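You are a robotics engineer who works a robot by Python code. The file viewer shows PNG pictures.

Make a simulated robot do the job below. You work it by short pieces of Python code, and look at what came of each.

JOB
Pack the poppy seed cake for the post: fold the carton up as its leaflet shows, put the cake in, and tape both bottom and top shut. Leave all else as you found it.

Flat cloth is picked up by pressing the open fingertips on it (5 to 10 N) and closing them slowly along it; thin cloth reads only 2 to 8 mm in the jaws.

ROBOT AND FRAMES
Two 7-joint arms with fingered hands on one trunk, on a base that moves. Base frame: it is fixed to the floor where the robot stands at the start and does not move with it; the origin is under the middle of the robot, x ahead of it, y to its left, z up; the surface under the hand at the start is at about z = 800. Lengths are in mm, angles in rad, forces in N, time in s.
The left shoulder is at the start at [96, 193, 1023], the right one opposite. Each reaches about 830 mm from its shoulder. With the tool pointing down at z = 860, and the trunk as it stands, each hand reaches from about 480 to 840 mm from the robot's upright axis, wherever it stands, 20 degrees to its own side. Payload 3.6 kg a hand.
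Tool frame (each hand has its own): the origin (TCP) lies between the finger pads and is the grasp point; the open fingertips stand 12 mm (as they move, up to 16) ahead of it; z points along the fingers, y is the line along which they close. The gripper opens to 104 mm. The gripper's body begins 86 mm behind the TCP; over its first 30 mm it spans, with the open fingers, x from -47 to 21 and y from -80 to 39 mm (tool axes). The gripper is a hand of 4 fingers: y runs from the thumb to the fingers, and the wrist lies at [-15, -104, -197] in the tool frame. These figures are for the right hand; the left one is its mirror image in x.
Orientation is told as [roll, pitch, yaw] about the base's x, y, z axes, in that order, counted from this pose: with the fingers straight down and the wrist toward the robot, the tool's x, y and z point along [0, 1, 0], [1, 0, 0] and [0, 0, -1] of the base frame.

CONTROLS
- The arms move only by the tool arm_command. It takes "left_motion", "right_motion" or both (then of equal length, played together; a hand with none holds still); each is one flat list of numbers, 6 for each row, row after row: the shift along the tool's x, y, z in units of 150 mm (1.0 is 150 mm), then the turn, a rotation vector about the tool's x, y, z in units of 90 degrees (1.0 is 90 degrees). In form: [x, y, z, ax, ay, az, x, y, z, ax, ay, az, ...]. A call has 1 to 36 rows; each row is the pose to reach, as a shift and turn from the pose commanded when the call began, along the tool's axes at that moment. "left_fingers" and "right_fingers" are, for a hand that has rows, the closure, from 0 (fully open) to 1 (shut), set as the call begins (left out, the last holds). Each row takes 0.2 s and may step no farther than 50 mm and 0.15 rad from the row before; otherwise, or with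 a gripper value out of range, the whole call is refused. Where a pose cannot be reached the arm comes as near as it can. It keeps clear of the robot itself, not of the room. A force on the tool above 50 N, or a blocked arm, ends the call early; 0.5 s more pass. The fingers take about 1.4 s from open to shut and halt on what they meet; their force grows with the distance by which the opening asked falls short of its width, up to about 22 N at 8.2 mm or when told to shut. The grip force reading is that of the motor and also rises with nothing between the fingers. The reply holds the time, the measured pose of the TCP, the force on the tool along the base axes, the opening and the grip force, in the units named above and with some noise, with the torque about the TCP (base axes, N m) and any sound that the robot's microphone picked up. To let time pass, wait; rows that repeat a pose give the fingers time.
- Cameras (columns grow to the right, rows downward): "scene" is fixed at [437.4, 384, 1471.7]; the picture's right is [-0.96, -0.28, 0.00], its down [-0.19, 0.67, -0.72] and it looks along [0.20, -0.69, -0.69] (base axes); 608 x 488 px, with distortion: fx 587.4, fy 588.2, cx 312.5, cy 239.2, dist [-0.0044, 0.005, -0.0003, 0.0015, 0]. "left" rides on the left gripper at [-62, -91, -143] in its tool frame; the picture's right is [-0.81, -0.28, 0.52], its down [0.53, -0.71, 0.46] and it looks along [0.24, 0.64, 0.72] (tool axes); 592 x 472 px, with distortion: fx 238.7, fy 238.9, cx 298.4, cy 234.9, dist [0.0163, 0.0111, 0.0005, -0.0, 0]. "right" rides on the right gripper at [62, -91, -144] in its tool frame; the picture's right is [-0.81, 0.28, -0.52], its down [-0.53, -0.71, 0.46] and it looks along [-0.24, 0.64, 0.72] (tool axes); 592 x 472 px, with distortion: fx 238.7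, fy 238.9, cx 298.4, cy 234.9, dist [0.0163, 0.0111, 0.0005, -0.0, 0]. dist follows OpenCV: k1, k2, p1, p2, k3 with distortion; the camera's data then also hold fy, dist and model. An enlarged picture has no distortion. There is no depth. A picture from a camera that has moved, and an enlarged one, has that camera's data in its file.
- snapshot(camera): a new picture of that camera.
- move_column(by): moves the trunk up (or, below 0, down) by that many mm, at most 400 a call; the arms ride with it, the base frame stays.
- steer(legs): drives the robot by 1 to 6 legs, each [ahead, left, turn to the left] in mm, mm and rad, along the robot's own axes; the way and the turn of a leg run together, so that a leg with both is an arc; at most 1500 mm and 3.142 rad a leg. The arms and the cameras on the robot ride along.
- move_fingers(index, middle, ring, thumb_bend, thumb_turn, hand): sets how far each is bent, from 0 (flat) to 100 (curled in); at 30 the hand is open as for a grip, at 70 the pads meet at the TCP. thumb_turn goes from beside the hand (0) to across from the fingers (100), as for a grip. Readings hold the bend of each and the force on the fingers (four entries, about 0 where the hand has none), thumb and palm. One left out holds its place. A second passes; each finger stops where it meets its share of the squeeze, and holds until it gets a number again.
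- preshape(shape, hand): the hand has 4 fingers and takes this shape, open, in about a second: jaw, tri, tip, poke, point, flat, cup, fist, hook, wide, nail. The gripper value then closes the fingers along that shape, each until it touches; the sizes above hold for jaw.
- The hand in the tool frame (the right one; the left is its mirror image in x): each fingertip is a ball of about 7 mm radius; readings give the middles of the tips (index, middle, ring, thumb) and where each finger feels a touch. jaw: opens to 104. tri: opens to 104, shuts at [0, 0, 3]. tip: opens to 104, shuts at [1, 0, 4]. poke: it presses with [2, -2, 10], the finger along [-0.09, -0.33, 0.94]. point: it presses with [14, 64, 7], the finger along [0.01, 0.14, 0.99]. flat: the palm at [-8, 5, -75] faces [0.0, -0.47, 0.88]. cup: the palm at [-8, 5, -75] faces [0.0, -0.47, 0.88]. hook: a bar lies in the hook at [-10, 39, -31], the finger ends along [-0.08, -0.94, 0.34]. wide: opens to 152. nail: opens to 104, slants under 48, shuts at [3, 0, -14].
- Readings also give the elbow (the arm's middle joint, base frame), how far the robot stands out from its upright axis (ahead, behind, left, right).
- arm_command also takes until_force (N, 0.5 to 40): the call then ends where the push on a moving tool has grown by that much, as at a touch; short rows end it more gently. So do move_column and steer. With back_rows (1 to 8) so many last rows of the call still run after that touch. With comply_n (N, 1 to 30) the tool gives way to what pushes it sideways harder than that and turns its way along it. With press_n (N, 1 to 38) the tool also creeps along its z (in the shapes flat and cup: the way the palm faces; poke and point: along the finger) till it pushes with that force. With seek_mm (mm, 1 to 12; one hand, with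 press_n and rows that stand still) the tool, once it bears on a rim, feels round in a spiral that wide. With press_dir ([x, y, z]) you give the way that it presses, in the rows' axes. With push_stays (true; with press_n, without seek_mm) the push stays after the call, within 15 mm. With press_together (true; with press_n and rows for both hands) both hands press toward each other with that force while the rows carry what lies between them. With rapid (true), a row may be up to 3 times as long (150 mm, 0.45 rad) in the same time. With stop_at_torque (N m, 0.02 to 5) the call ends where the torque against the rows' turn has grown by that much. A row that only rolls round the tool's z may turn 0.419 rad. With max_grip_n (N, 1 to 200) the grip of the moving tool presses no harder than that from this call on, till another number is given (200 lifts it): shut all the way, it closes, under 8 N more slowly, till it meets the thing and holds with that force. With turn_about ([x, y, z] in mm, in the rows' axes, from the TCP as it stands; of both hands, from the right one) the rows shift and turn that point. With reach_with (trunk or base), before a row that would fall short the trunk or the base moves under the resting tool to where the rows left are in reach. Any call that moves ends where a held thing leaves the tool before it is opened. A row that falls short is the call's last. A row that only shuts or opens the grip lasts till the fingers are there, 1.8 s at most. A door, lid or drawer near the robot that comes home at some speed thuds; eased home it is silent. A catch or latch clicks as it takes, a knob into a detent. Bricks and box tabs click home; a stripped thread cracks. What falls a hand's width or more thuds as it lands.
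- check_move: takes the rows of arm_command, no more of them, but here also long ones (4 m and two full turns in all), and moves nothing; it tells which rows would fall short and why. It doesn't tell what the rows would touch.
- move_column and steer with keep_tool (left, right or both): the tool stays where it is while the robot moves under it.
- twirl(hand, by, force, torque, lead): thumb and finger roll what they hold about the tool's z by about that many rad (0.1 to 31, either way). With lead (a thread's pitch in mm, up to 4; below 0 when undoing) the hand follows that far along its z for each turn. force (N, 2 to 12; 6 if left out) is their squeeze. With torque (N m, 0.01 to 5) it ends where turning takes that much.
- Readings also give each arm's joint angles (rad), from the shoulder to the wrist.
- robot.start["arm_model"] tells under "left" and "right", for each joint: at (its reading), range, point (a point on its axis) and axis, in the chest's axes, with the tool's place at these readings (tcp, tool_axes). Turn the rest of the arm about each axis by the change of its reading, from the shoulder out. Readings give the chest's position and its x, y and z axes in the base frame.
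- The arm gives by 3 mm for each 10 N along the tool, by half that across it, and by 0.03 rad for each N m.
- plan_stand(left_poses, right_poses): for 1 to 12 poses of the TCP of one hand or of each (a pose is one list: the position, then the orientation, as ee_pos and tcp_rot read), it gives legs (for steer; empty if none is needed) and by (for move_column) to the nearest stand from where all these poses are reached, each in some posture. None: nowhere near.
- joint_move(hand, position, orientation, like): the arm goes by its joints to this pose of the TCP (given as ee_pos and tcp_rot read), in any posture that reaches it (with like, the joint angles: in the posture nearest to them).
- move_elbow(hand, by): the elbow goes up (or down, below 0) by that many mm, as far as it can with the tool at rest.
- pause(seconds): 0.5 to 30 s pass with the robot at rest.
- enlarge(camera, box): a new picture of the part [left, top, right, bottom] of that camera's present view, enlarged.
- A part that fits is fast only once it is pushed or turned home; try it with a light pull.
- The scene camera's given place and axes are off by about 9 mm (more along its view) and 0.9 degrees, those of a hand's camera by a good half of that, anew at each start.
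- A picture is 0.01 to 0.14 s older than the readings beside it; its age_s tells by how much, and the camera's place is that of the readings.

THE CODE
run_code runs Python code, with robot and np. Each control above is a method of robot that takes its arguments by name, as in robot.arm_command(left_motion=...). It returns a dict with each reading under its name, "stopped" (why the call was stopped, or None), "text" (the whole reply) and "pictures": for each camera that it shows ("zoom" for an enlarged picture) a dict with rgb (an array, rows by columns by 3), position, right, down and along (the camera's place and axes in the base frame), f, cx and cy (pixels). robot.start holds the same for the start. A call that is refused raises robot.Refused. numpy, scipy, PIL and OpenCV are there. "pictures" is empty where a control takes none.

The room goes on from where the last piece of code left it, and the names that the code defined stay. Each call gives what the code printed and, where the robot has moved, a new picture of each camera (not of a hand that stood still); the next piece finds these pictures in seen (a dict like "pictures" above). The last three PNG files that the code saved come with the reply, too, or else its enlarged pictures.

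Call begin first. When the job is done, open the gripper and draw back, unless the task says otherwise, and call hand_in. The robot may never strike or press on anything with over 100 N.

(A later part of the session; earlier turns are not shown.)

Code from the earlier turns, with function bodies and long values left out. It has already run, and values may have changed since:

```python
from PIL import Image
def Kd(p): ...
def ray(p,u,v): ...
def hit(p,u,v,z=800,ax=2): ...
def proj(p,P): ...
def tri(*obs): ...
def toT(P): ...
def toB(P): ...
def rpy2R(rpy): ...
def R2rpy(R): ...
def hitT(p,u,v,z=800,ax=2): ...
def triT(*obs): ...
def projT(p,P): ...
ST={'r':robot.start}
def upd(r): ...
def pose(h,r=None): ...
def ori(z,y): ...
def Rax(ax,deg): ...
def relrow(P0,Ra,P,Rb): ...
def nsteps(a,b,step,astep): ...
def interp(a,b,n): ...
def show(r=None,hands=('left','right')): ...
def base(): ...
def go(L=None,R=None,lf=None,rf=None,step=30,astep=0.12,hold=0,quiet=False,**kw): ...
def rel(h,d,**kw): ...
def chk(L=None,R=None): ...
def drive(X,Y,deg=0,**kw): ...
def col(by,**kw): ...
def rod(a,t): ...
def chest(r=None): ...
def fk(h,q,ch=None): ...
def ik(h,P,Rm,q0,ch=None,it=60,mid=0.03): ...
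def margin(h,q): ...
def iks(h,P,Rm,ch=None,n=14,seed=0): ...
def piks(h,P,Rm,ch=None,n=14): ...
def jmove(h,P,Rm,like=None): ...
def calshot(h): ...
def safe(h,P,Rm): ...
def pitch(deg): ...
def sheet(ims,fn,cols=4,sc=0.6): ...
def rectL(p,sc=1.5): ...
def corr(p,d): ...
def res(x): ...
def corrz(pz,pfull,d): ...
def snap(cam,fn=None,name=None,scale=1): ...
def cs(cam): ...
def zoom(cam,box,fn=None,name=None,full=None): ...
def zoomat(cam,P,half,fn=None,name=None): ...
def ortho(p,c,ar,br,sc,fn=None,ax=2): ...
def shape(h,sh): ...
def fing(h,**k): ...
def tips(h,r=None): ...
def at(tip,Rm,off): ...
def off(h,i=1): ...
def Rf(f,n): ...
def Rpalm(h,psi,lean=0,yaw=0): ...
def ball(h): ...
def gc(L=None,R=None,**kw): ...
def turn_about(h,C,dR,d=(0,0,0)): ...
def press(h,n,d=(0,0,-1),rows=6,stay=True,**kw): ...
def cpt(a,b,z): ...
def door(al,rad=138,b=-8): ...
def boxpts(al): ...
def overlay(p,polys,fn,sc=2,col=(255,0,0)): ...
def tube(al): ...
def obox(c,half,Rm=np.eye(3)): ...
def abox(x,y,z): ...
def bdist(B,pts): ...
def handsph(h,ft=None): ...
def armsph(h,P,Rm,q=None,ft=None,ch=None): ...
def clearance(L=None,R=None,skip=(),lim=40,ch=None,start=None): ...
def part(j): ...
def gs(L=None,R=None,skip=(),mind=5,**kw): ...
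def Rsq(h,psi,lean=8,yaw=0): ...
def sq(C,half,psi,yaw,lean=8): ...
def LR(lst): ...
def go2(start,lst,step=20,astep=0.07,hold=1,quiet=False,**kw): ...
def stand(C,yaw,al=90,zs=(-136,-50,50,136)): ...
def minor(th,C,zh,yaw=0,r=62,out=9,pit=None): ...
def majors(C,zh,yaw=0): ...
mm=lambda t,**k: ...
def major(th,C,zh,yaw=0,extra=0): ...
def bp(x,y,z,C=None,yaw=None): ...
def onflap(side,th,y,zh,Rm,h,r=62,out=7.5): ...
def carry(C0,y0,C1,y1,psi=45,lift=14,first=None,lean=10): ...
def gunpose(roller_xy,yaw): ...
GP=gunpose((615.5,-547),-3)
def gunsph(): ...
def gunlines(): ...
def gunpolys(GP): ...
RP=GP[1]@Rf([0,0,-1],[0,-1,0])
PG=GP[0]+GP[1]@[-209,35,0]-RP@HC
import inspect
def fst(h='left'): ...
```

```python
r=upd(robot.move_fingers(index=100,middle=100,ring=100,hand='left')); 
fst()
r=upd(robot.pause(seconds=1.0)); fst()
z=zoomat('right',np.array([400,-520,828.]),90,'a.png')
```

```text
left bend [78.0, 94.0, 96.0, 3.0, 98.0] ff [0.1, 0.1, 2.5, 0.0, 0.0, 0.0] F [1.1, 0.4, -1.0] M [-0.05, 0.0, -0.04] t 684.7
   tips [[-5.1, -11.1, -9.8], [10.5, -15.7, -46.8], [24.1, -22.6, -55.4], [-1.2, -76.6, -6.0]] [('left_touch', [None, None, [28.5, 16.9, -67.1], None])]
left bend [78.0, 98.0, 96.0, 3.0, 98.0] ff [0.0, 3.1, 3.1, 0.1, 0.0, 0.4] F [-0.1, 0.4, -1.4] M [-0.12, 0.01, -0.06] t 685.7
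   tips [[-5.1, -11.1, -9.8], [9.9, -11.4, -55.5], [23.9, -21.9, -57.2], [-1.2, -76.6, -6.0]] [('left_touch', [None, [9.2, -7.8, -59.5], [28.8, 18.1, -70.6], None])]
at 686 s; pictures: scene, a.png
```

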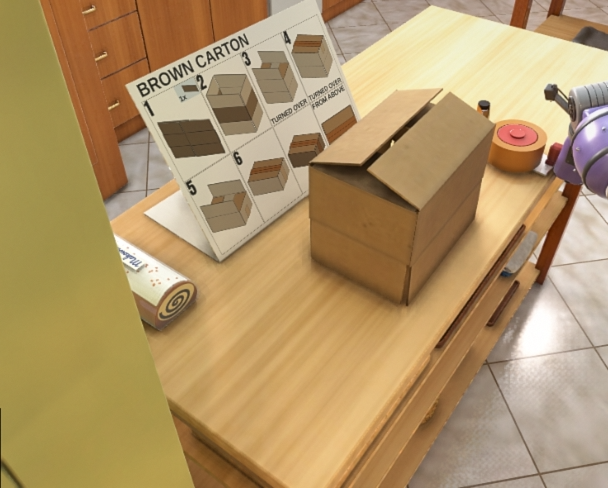

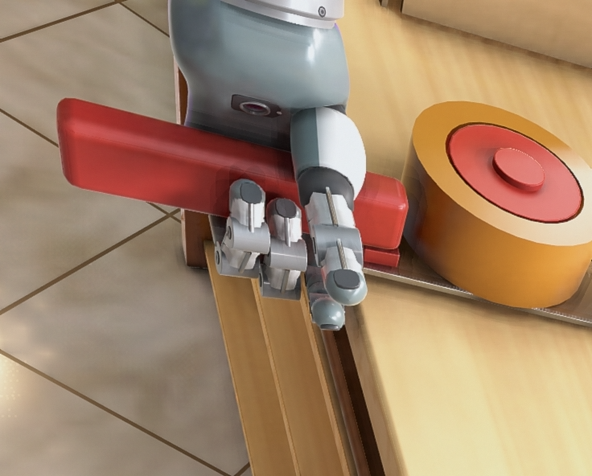

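```python
r=upd(robot.move_fingers(index=100,middle=100,ring=100,hand='left')); 
fst()
r=upd(robot.pause(seconds=1.5)); fst()
z=zoomat('right',np.array([400,-520,828.]),90,'a.png')
p=snap('left','b.png',scale=2)
```

```text
left bend [83.0, 99.0, 95.0, 3.0, 98.0] ff [0.5, 7.5, 1.1, 0.0, 0.0, 5.3] F [-1.0, -0.1, -0.1] M [-0.04, -0.06, -0.09] t 686.6
   tips [[-3.6, -16.3, -19.7], [10.0, -8.2, -55.7], [23.2, -11.8, -55.0], [-1.2, -76.6, -6.0]] [('left_touch', [[-8.9, 18.4, -69.9], [8.8, -5.1, -59.9], [29.2, 18.8, -72.4], None])]
left bend [83.0, 99.0, 95.0, 3.0, 98.0] ff [0.5, 7.8, 1.1, 0.0, 0.0, 5.7] F [-0.7, -0.3, 0.9] M [-0.04, -0.01, -0.12] t 688.1
   tips [[-5.0, -17.3, -21.1], [10.0, -8.2, -55.7], [22.9, -11.8, -53.7], [-1.2, -76.6, -6.0]] [('left_touch', [[-10.7, 18.6, -70.3], [9.3, -6.5, -60.3], [29.3, 19.3, -71.5], None])]
at 688 s; pictures: scene, left, a.png, b.png
```

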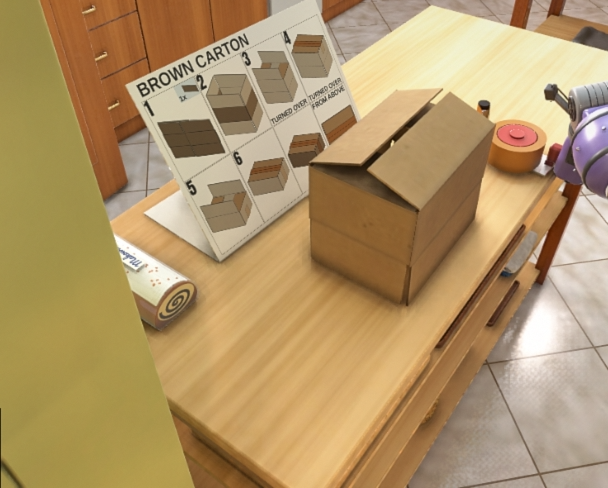

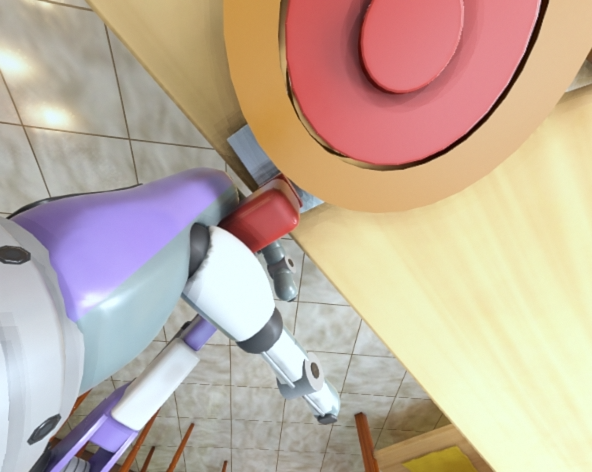

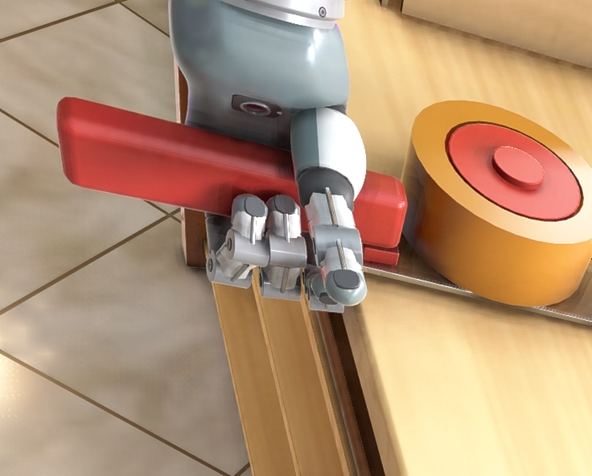

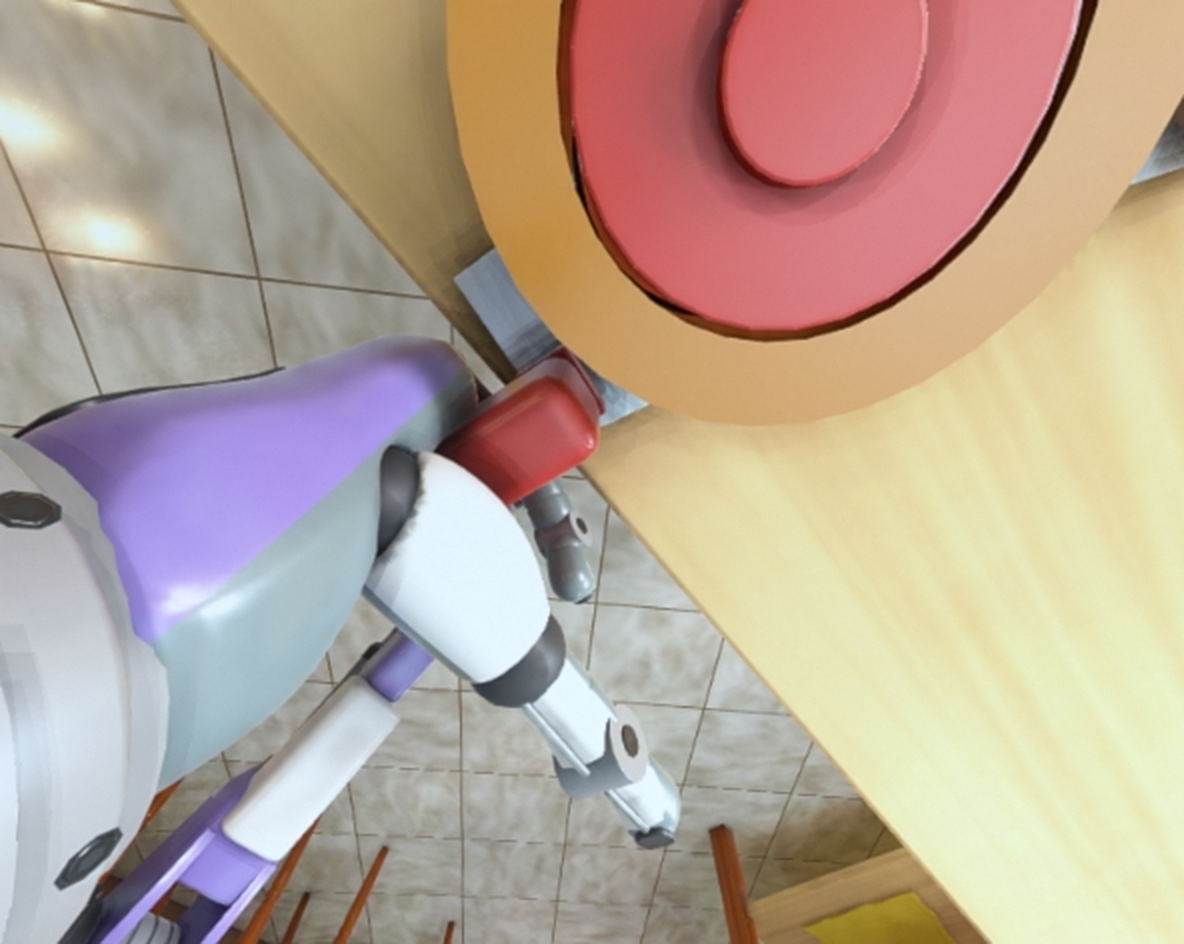

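```python
for i in range(2):
    r=upd(robot.move_fingers(index=100,ring=100,hand='left')); 
    fst()
r=upd(robot.pause(seconds=1.0)); fst()
print(r['text'])
z=zoomat('right',np.array([400,-520,828.]),90,'a.png')
```

```text
left bend [85.0, 99.0, 98.0, 3.0, 98.0] ff [0.4, 6.4, 6.9, 0.1, 0.0, 8.6] F [-0.2, -0.8, 0.4] M [-0.03, -0.03, -0.06] t 689.0
   tips [[-3.6, -17.3, -25.0], [9.5, -7.9, -55.3], [25.9, -11.5, -59.1], [-1.2, -76.6, -6.0]] [('left_touch', [[-10.3, 17.8, -69.0], [8.8, -5.9, -59.4], [25.0, -8.7, -63.1], None])]
left bend [89.0, 100.0, 99.0, 3.0, 98.0] ff [0.5, 6.6, 14.5, 0.1, 0.4, 16.2] F [0.7, -0.5, 0.4] M [-0.06, -0.08, -0.09] t 689.9
   tips [[-3.7, -19.1, -34.7], [9.5, -8.3, -56.2], [23.8, -11.6, -61.2], [-1.2, -76.6, -6.0]] [('left_touch', [[-10.1, 18.8, -70.8], [8.4, -6.7, -61.0], [23.7, -10.3, -65.4], [-9.1, -22.1, -69.7]])]
left bend [89.0, 100.0, 99.0, 3.0, 98.0] ff [0.5, 6.8, 13.4, 0.1, 0.3, 15.4] F [0.2, -0.3, -0.1] M [-0.03, -0.12, -0.07] t 690.9
   tips [[-3.7, -19.1, -34.7], [9.5, -8.3, -56.2], [25.5, -12.0, -60.9], [-1.2, -76.6, -6.0]] [('left_touch', [[-10.3, 18.9, -70.5], [8.8, -4.9, -61.4], [24.3, -9.7, -64.8], [-8.6, -22.2, -69.7]])]
time: 690.9
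left_ee_pos: [190.0, -658.7, 799.7]
left_tcp_rot: [-0.005, 1.081, 1.166]
left_force: [0.2, -0.3, -0.1]
left_mean force: [0.37, -0.42, -0.12]
left_moment: [-0.03, -0.12, -0.07]
left_finger_gap: 49.1
left_gripper_force: 18.1
left_shape: fingers
left_bend: [89.0, 100.0, 99.0, 3.0, 98.0]
left_finger forces: [0.5, 6.8, 13.4, 0.1, 0.3, 15.4]
left_fingertips: [[-3.7, -19.1, -34.7], [9.5, -8.3, -56.2], [25.5, -12.0, -60.9], [-1.2, -76.6, -6.0]]
left_touch: [[-10.3, 18.9, -70.5], [8.8, -4.9, -61.4], [24.3, -9.7, -64.8], [-8.6, -22.2, -69.7]]
left_joint angles: [1.424, 0.721, -1.028, 1.864, 1.349, -1.389, 2.471]
left_elbow: [124.2, -268.1, 950.6]
right_ee_pos: [115.0, -927.2, 1010.9]
right_tcp_rot: [0.005, -0.004, 0.429]
right_force: [-0.3, 0.5, 0.8]
right_mean force: [-0.05, -0.01, -0.09]
right_moment: [0.0, 0.01, 0.0]
right_finger_gap: 74.5
right_gripper_force: 0.0
right_shape: jaw
right_bend: [42.0, 42.0, 42.0, 41.0, 99.0]
right_finger forces: [0.0, 0.0, 0.1, 0.0, 0.0, 0.0]
right_fingertips: [[6.1, 42.8, 4.0], [-11.1, 43.5, 4.1], [-27.6, 43.5, 1.2], [-0.5, -43.9, 2.3]]
right_joint angles: [1.494, 0.932, -0.312, 1.929, 1.459, -1.7, -0.061]
right_elbow: [-178.3, -1030.9, 1009.9]
trunk travel left (down, up): [-334.0, 202.0]
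robot x, y, heading: [-267.2, -532.1, -0.344]
stands out: [569.0, 277.0, 455.0, 516.0]
chest position: [-208.9, -552.7, 1114.2]
chest axes: [[0.7938, -0.2861, -0.5367], [0.3391, 0.9408, 0.0], [0.5049, -0.182, 0.8438]]
at 691 s; pictures: scene, left, a.png
```

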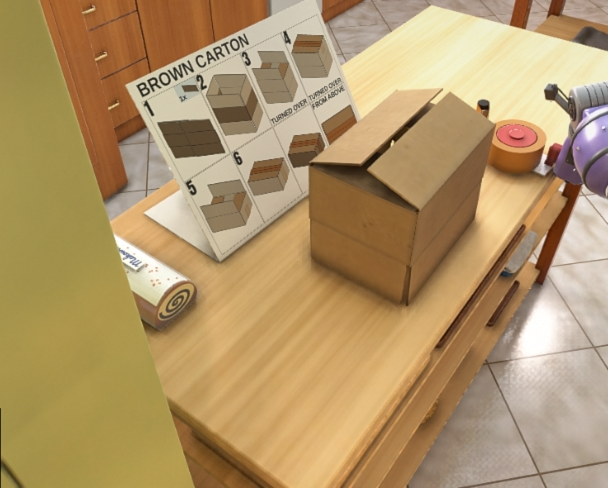

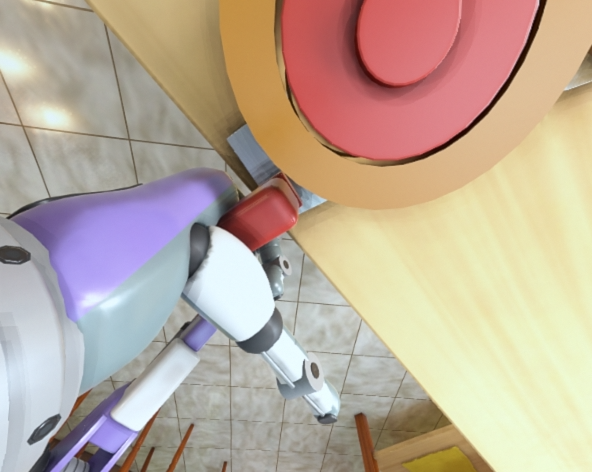

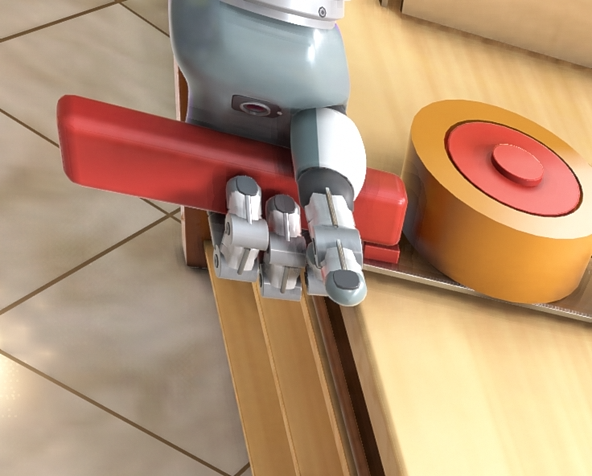

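```python
for i in range(4):
    r=upd(robot.move_fingers(index=100,hand='left')); 
    fst()
    if r['left_finger forces'][0]>5: break
z=zoomat('right',np.array([400,-520,828.]),90,'a.png')
```

```text
left bend [90.0, 99.0, 98.0, 2.0, 99.0] ff [0.1, 5.2, 13.5, 0.0, 0.0, 13.5] F [-0.1, -0.6, 0.6] M [-0.04, -0.1, -0.12] t 692.2
   tips [[-5.3, -13.9, -39.7], [9.6, -8.0, -56.7], [25.3, -11.4, -60.1], [-2.9, -76.1, -6.6]] [('left_touch', [None, [8.9, -5.1, -60.6], [24.1, -9.3, -64.0], None])]
left bend [95.0, 100.0, 99.0, 9.0, 98.0] ff [0.3, 10.3, 14.9, 0.0, 0.6, 20.1] F [0.3, 0.0, -1.0] M [-0.04, -0.11, -0.15] t 693.1
   tips [[-5.1, -12.9, -49.8], [9.7, -8.4, -57.3], [23.8, -11.5, -61.0], [-4.5, -73.2, -5.3]] [('left_touch', [None, [8.5, -6.2, -61.2], [23.8, -9.7, -64.8], [-9.5, -21.7, -69.9]])]
left bend [98.0, 99.0, 98.0, 8.0, 95.0] ff [4.8, 4.5, 11.1, 0.0, 0.1, 14.9] F [-0.6, -1.1, 0.1] M [-0.06, -0.03, -0.16] t 694.4
   tips [[-4.6, -8.1, -55.7], [9.8, -8.1, -55.6], [25.2, -10.6, -60.0], [-10.3, -74.0, -5.7]] [('left_touch', [[-6.1, -5.1, -60.5], [9.4, -4.6, -60.9], [25.4, -9.6, -63.7], None])]
left bend [99.0, 100.0, 99.0, 8.0, 95.0] ff [7.6, 8.6, 16.7, 0.0, 0.3, 25.9] F [-0.6, -0.5, 0.1] M [-0.01, -0.1, -0.14] t 695.3
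   tips [[-6.0, -7.0, -55.9], [9.1, -7.5, -56.8], [24.7, -12.1, -61.5], [-10.3, -74.0, -5.7]] [('left_touch', [[-7.2, -5.6, -59.9], [8.9, -4.7, -61.1], [25.3, -10.2, -65.6], [-9.7, -21.0, -70.8]])]
at 695 s; pictures: scene, left, a.png
```

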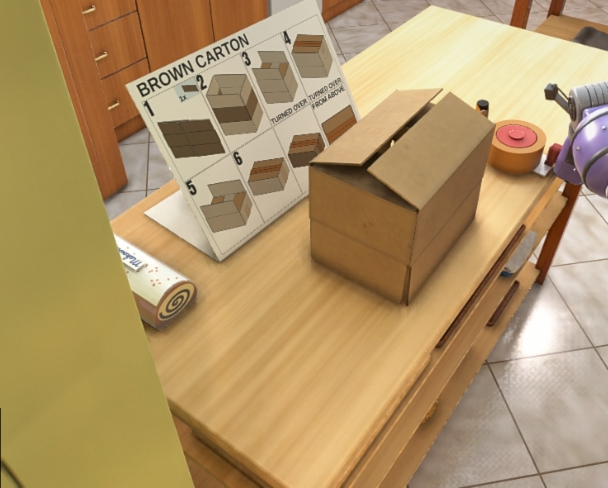

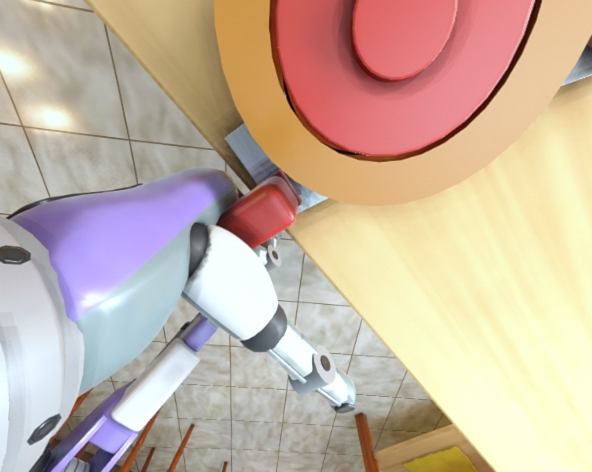

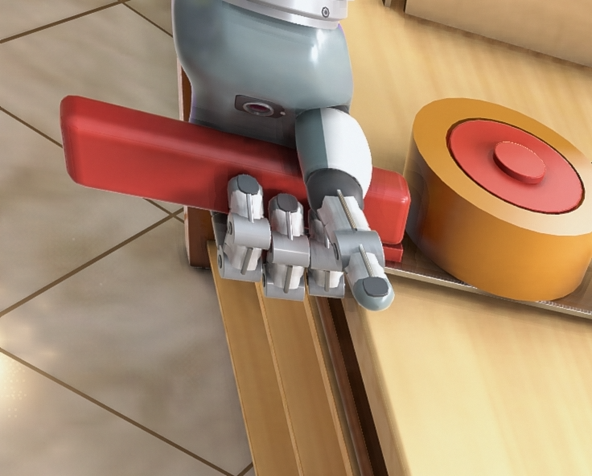

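```python
r=upd(robot.move_fingers(thumb_bend=35,hand='left')); fst()
r=upd(robot.pause(seconds=0.7)); fst()
z=zoomat('right',np.array([400,-520,828.]),90,'a.png')
```

```text
left bend [99.0, 100.0, 99.0, 35.0, 100.0] ff [9.3, 5.4, 14.0, 0.0, 2.7, 23.1] F [-0.1, 0.0, -0.2] M [0.01, -0.15, -0.09] t 696.6
   tips [[-6.5, -6.0, -56.7], [9.1, -7.5, -56.8], [25.5, -10.8, -60.8], [6.6, -53.9, 1.7]] [('left_touch', [[-5.9, -5.3, -59.3], [9.0, -4.9, -60.2], [24.4, -8.9, -64.1], [-8.1, -20.9, -69.4]])]
left bend [99.0, 100.0, 99.0, 36.0, 100.0] ff [11.2, 7.6, 17.2, 0.0, 1.6, 27.1] F [-0.4, -1.1, -0.9] M [0.0, -0.16, -0.11] t 697.3
   tips [[-4.5, -5.9, -55.7], [9.9, -7.3, -56.7], [23.1, -10.8, -61.5], [1.6, -55.1, 2.1]] [('left_touch', [[-5.0, -4.1, -60.4], [8.8, -4.4, -61.8], [23.4, -9.4, -64.4], [-7.5, -20.7, -70.3]])]
at 697 s; pictures: scene, left, a.png
```

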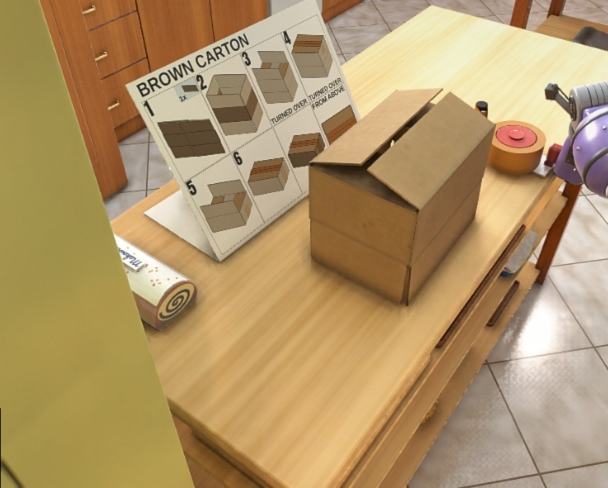

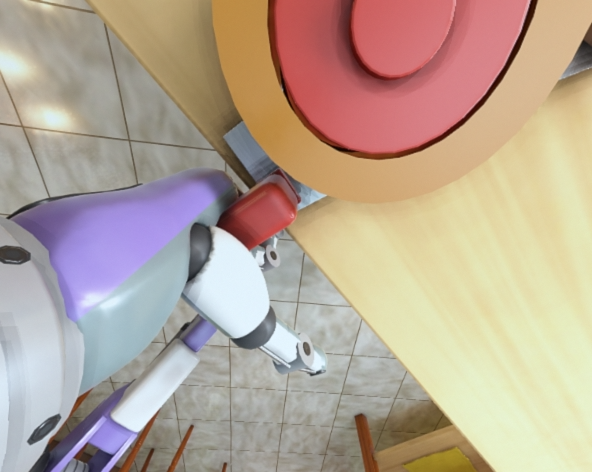

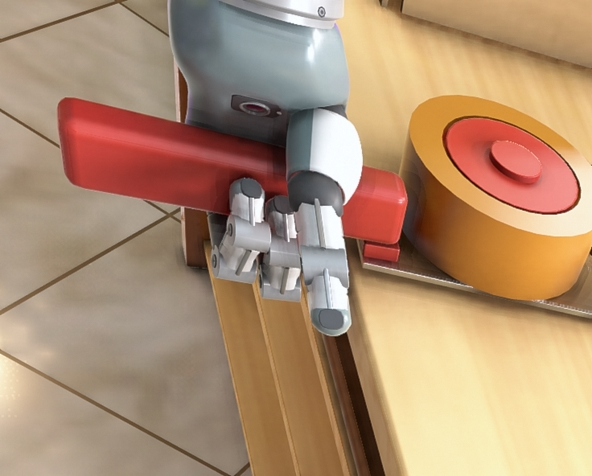

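```python
r=upd(robot.move_fingers(thumb_bend=65,hand='left')); fst()
r=upd(robot.pause(seconds=0.7)); fst()
z=zoomat('right',np.array([400,-520,828.]),90,'a.png')
```

```text
left bend [99.0, 99.0, 98.0, 34.0, 100.0] ff [9.1, 4.3, 12.2, 0.1, 2.3, 19.3] F [-0.7, -1.3, 0.4] M [-0.02, -0.13, -0.1] t 698.6
   tips [[-8.1, -6.4, -56.3], [11.1, -8.2, -57.3], [26.0, -11.0, -60.1], [-4.4, -50.4, 1.6]] [('left_touch', [[-7.1, -3.6, -60.2], [9.4, -4.5, -61.6], [25.5, -9.2, -63.2], [-8.9, -20.6, -69.9]])]
left bend [99.0, 99.0, 98.0, 34.0, 100.0] ff [11.0, 3.6, 13.1, 0.0, 2.4, 21.3] F [0.2, 0.2, 0.6] M [-0.02, -0.12, -0.08] t 699.3
   tips [[-5.0, -6.4, -56.0], [10.5, -6.2, -56.6], [25.0, -11.0, -59.8], [-4.4, -50.4, 1.6]] [('left_touch', [[-4.8, -4.4, -60.7], [8.9, -3.6, -61.1], [24.0, -8.9, -64.2], [-8.6, -21.2, -69.9]])]
at 699 s; pictures: scene, a.png
```

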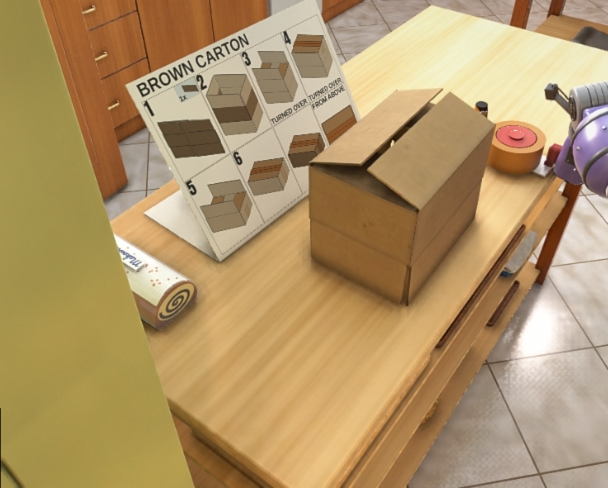

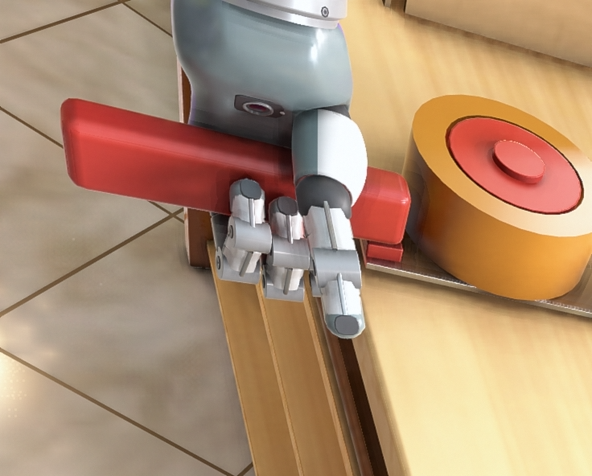

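```python
P,Rm=pose('left'); print(P)
P0L=P.copy()
r=go(L=(P+[0,0,25],RP),step=4,hold=3); fst()
z=zoomat('right',np.array([470,-520,835.]),170,'a.png')
```

```text
[ 405.8 -552.7  799.8]
L P [ 406.1 -551.8  823.4] z [ -5. -88. -47.] y [  2.  47. -88.] F [-0.1 -0.3 -5.4] gap 56.5 g 31.6 ff [17.2, 5.1, 12.6, 0.0, 2.1, 26.0] elb [ 215. -208.  960.]
left bend [99.0, 100.0, 99.0, 33.0, 100.0] ff [17.2, 5.1, 12.6, 0.0, 2.1, 26.0] F [-0.2, -0.2, -5.4] M [-0.17, 0.45, 0.03] t 701.8
   tips [[-5.4, -4.7, -56.2], [9.3, -7.2, -56.6], [23.5, -11.9, -60.1], [1.0, -46.4, 2.6]] [('left_touch', [[-5.4, -3.2, -58.6], [9.0, -4.9, -61.3], [23.7, -10.3, -63.3], [-5.8, -20.0, -70.3]])]
at 702 s; pictures: scene, left, a.png
```

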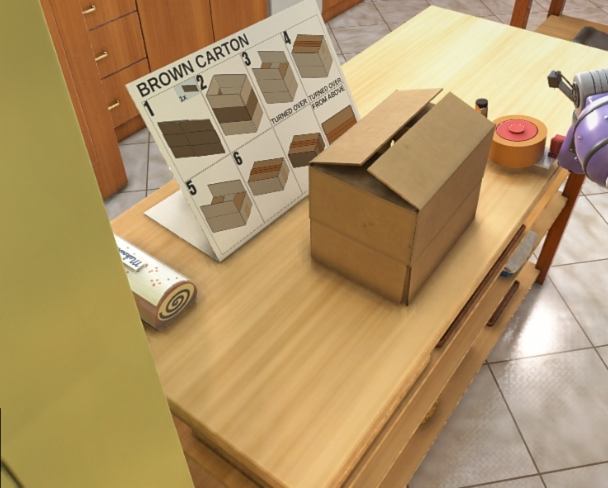

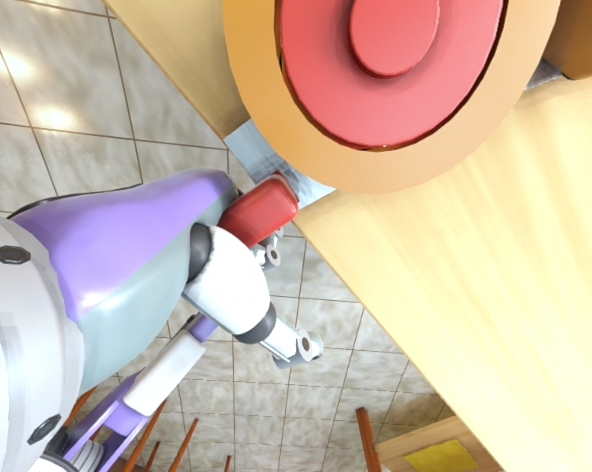

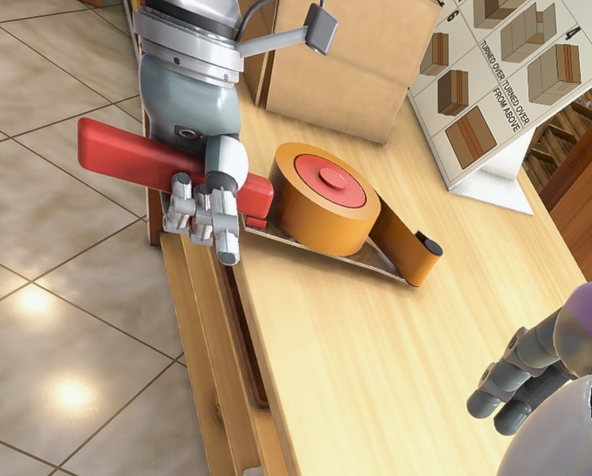

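```python
P,Rm=pose('left')
r=go(L=(P0L+[0,0,70],RP),step=6,hold=3); fst()
z=zoomat('right',np.array([470,-520,870.]),170,'a.png')
z2=zoomat('scene',np.array([500,-520,870.]),170,'b.png')
```

```text
L P [ 405.4 -554.3  870.4] z [ -5. -88. -47.] y [  2.  47. -88.] F [ 0.3 -1.1 -4.4] gap 53.2 g 29.8 ff [17.7, 5.6, 11.7, 0.1, 1.1, 23.9] elb [ 230. -207.  978.]
left bend [99.0, 99.0, 99.0, 37.0, 100.0] ff [17.7, 5.6, 11.7, 0.1, 1.1, 23.9] F [-0.1, -1.1, -4.4] M [-0.19, 0.49, -0.01] t 704.5
   tips [[-7.3, -6.3, -56.3], [8.7, -6.9, -56.3], [25.1, -10.5, -61.1], [-4.9, -40.0, 3.1]] [('left_touch', [[-6.9, -3.2, -59.9], [8.9, -4.0, -60.1], [25.2, -9.4, -63.5], [-7.3, -20.3, -69.8]])]
at 704 s; pictures: scene, left, a.png, b.png
```

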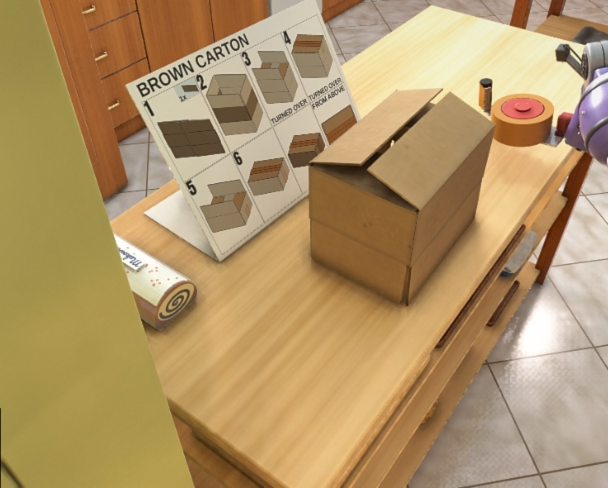

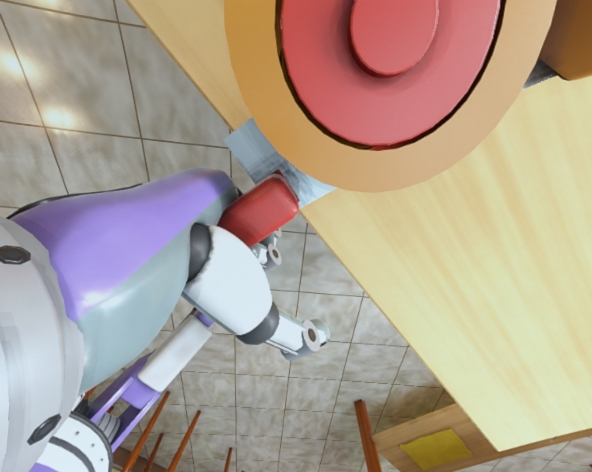

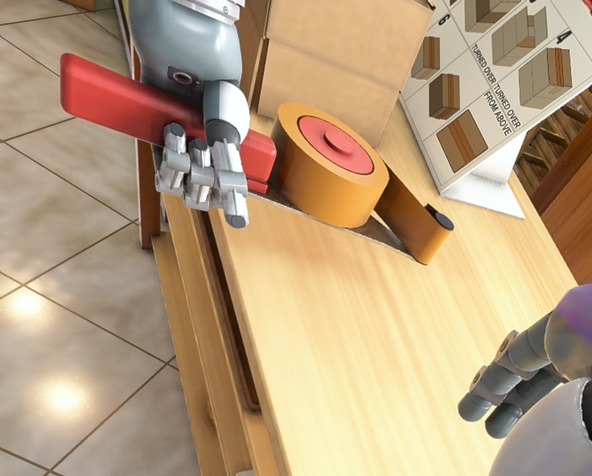

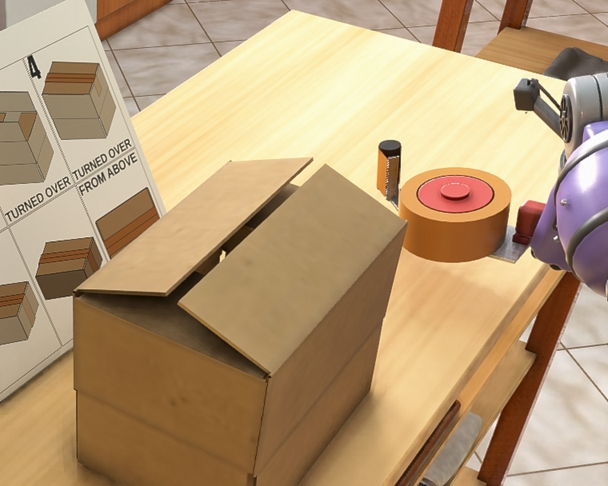

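```python
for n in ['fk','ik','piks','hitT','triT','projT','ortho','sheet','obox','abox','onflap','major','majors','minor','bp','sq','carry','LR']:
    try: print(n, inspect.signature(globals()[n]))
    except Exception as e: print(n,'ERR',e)
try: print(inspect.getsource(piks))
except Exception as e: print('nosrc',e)
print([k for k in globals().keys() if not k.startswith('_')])
print(gunlines())
pr=snap('right'); ps=snap('scene'); pl=snap('left')
P,Rm=pose('left')
Gnow=(P+Rm@RP.T@(GP[0]-PG), Rm@RP.T@GP[1])
overlay(pr,gunpolys(Gnow),'a.png',sc=3)
```

```text
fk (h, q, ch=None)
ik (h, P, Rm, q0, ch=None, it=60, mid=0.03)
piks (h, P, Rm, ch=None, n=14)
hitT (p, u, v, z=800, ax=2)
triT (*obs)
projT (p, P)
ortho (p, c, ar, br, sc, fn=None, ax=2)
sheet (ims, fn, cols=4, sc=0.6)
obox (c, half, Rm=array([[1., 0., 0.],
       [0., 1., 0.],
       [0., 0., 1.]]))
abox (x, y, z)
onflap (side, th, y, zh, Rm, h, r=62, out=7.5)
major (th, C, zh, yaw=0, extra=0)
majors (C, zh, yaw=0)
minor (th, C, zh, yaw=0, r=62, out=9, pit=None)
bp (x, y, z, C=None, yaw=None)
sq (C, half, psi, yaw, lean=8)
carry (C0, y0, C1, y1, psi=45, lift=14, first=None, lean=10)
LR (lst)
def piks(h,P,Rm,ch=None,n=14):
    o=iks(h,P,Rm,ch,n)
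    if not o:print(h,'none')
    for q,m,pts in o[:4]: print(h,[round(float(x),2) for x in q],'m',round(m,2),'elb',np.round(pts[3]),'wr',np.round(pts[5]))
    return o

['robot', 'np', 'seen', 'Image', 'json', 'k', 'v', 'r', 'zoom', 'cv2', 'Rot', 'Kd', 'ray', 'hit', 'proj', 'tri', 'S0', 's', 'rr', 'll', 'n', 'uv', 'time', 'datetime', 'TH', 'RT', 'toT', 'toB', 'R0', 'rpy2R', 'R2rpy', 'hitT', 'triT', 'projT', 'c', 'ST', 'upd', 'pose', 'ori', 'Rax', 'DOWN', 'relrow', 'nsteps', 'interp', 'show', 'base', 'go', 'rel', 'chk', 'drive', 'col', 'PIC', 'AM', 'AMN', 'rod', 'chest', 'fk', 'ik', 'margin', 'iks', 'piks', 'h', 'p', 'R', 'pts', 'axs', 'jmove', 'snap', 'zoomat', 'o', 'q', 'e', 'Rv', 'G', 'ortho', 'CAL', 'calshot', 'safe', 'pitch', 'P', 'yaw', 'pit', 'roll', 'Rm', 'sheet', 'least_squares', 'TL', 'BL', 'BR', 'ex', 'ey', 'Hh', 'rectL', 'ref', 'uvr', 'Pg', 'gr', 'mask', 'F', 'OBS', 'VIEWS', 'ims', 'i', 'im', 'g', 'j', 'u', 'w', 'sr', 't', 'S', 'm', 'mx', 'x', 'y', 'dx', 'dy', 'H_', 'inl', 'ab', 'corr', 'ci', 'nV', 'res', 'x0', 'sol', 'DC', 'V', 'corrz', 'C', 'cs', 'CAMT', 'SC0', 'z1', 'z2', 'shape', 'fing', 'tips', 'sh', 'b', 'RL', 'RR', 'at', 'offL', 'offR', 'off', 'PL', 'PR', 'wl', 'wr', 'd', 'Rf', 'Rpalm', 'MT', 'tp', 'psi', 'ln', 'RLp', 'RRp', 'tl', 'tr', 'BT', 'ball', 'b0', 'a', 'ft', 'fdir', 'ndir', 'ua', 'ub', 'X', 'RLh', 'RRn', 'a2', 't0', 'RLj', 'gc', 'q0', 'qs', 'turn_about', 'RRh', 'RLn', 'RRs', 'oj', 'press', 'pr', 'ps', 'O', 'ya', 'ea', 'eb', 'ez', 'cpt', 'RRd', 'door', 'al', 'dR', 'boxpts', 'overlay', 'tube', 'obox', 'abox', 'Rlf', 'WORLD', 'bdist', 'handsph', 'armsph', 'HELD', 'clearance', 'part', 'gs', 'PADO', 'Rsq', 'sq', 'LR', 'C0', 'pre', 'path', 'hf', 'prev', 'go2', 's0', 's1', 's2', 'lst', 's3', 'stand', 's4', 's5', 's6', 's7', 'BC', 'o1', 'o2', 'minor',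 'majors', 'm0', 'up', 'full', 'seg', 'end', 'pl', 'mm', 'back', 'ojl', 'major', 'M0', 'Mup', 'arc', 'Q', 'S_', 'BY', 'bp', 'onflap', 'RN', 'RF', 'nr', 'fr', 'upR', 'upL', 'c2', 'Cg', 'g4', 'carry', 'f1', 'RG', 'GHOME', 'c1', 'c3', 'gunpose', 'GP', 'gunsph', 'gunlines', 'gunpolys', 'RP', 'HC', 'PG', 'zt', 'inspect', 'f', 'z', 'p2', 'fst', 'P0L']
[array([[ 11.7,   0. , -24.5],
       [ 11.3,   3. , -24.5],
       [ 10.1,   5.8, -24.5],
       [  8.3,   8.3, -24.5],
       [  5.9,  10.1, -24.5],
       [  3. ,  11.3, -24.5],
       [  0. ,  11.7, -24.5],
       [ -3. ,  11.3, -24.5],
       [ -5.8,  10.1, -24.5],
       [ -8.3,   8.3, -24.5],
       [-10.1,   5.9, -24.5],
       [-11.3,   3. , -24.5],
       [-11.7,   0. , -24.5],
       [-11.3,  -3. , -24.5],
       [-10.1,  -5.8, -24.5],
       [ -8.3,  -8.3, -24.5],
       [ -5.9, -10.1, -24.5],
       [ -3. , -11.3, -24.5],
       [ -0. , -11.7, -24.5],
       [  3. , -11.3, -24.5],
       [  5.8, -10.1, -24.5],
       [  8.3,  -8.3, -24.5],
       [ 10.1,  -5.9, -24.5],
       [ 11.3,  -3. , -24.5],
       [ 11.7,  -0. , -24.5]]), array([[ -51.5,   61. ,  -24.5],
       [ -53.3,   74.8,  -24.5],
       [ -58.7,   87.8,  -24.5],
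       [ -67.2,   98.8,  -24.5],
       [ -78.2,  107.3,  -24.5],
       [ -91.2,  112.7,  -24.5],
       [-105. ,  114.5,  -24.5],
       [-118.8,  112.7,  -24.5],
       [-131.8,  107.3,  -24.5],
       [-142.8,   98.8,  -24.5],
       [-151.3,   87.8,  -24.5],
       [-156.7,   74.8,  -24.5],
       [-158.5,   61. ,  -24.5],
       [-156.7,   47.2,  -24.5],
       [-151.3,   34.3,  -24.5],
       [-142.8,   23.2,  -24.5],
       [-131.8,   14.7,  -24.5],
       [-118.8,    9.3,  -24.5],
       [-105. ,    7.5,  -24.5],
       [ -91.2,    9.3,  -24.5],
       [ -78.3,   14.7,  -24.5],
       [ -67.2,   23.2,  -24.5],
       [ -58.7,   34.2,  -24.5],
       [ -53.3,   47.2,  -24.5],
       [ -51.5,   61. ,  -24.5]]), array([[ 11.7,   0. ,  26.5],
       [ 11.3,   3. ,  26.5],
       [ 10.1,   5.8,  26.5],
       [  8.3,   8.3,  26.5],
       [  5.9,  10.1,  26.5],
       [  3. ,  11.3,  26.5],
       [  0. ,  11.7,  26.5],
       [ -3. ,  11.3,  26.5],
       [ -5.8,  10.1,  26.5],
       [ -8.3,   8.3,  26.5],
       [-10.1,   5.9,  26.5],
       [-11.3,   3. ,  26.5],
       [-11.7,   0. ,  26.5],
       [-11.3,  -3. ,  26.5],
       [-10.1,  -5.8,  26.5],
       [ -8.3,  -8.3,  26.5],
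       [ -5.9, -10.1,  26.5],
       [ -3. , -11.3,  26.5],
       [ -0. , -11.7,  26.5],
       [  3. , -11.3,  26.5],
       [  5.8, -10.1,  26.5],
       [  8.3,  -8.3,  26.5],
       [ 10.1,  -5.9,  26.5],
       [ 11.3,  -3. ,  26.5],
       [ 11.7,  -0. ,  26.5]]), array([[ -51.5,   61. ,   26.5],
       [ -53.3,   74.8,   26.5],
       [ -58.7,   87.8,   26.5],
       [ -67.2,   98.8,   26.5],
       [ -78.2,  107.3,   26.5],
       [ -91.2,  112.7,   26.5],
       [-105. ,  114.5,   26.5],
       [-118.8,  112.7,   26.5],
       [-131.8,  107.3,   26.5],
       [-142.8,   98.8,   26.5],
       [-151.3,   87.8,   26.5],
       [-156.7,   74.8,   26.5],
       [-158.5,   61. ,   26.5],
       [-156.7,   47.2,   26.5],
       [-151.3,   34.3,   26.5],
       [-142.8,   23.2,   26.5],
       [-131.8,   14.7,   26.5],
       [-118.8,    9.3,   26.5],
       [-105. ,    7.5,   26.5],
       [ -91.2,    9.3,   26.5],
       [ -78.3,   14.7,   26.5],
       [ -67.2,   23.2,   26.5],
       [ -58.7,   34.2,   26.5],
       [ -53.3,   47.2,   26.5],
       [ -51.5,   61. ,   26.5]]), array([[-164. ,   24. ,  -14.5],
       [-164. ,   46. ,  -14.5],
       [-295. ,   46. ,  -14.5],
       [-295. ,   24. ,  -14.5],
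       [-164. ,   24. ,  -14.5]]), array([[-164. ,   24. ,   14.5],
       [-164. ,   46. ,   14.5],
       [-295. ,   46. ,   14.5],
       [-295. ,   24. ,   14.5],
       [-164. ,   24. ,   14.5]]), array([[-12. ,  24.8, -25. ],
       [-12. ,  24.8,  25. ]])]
at 704 s; pictures: a.png
```

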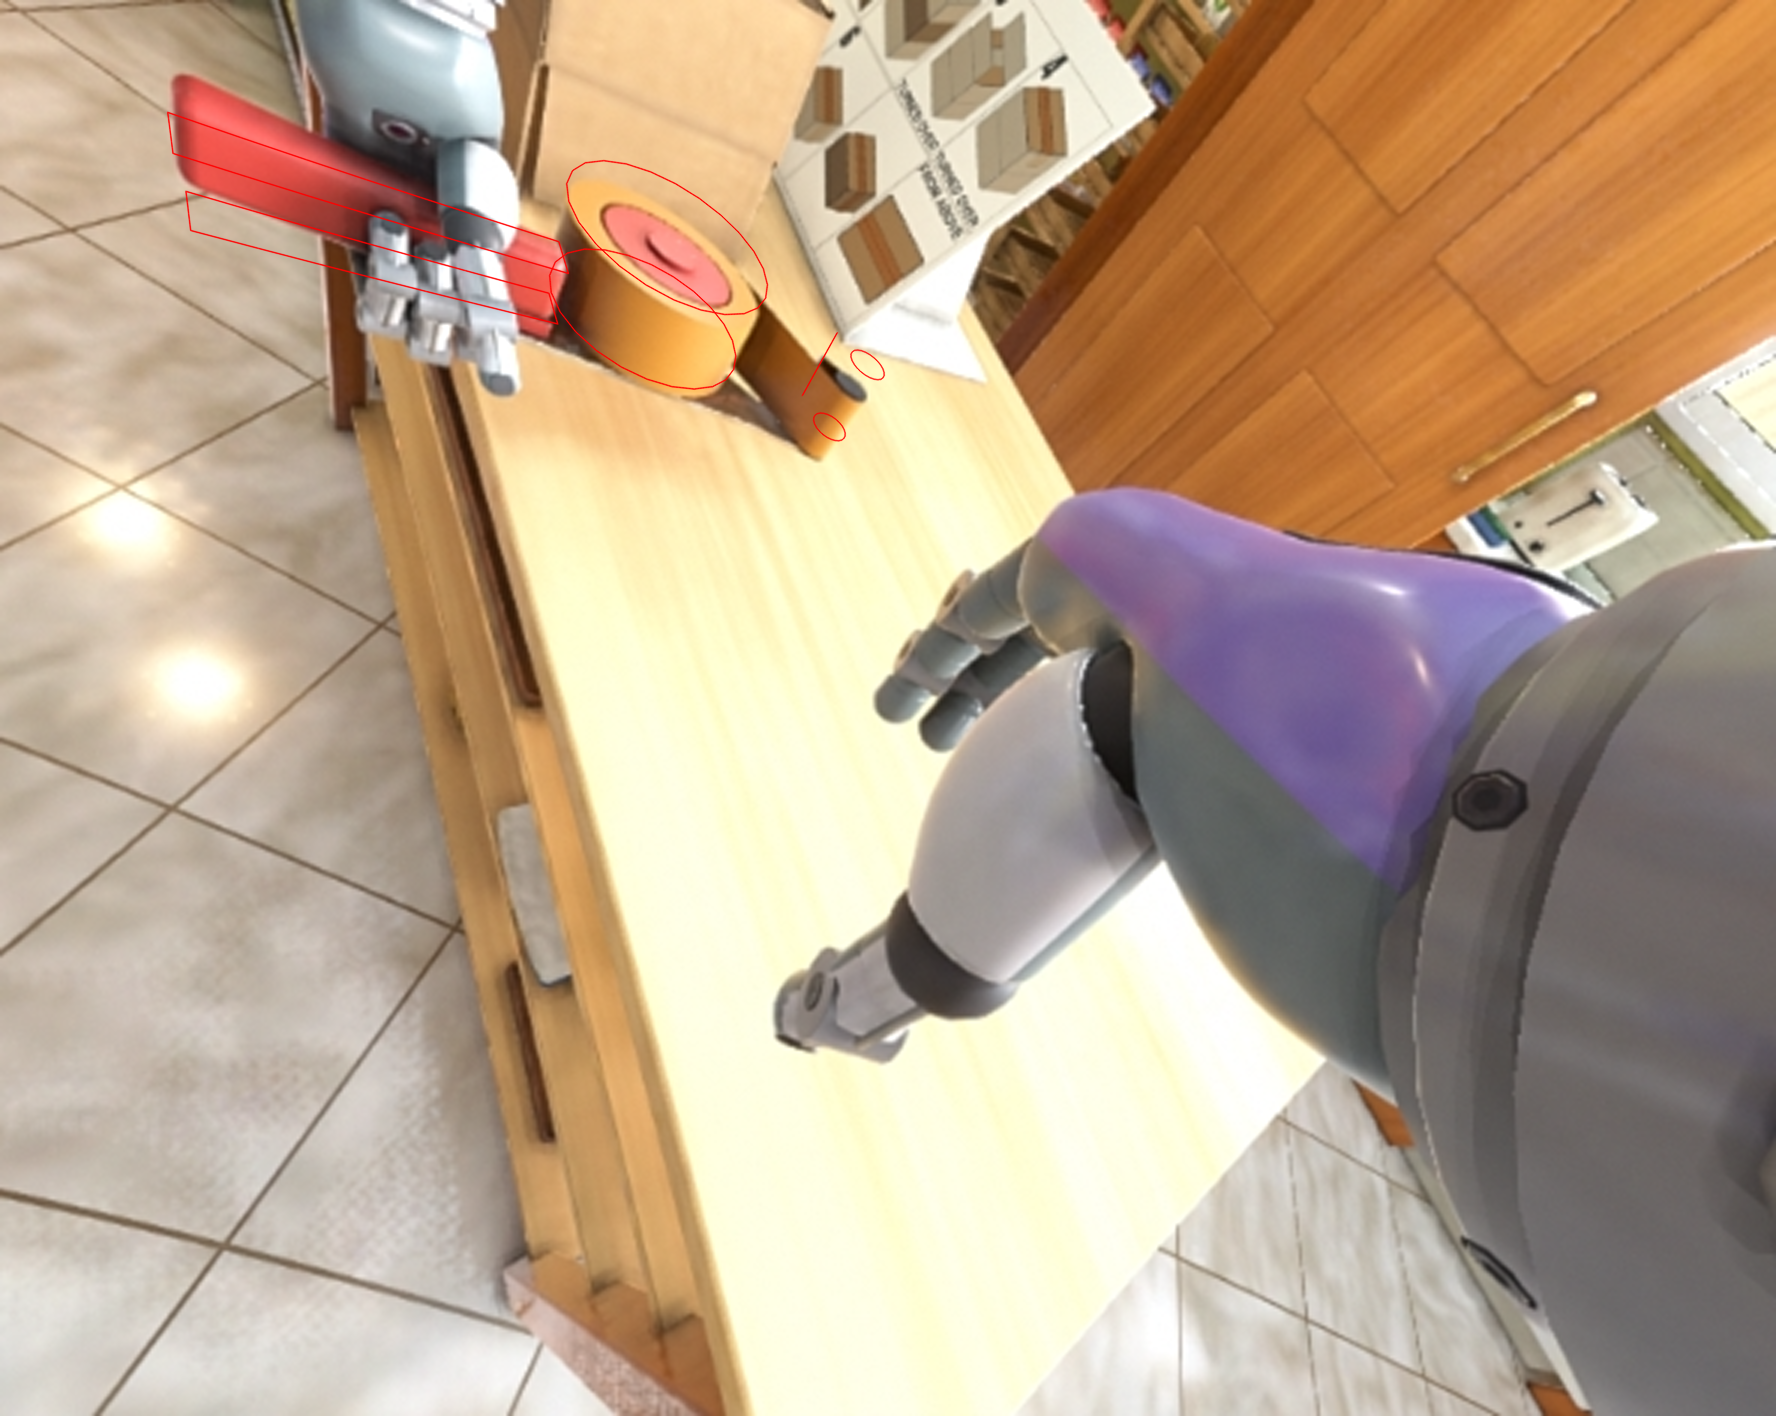

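```python
zr=zoomat('right',np.array([540,-520,890.]),110,'a.png')
zs=zoomat('scene',np.array([540,-520,890.]),110,'b.png')
Image.fromarray(pl['rgb']).resize((1184,944),Image.BICUBIC).save('c.png')
print(zr.keys())
```

```text
dict_keys(['position', 'right', 'down', 'along', 'f', 'cx', 'cy', 'age_s', 'rgb'])
at 704 s; pictures: a.png, b.png, c.png
```

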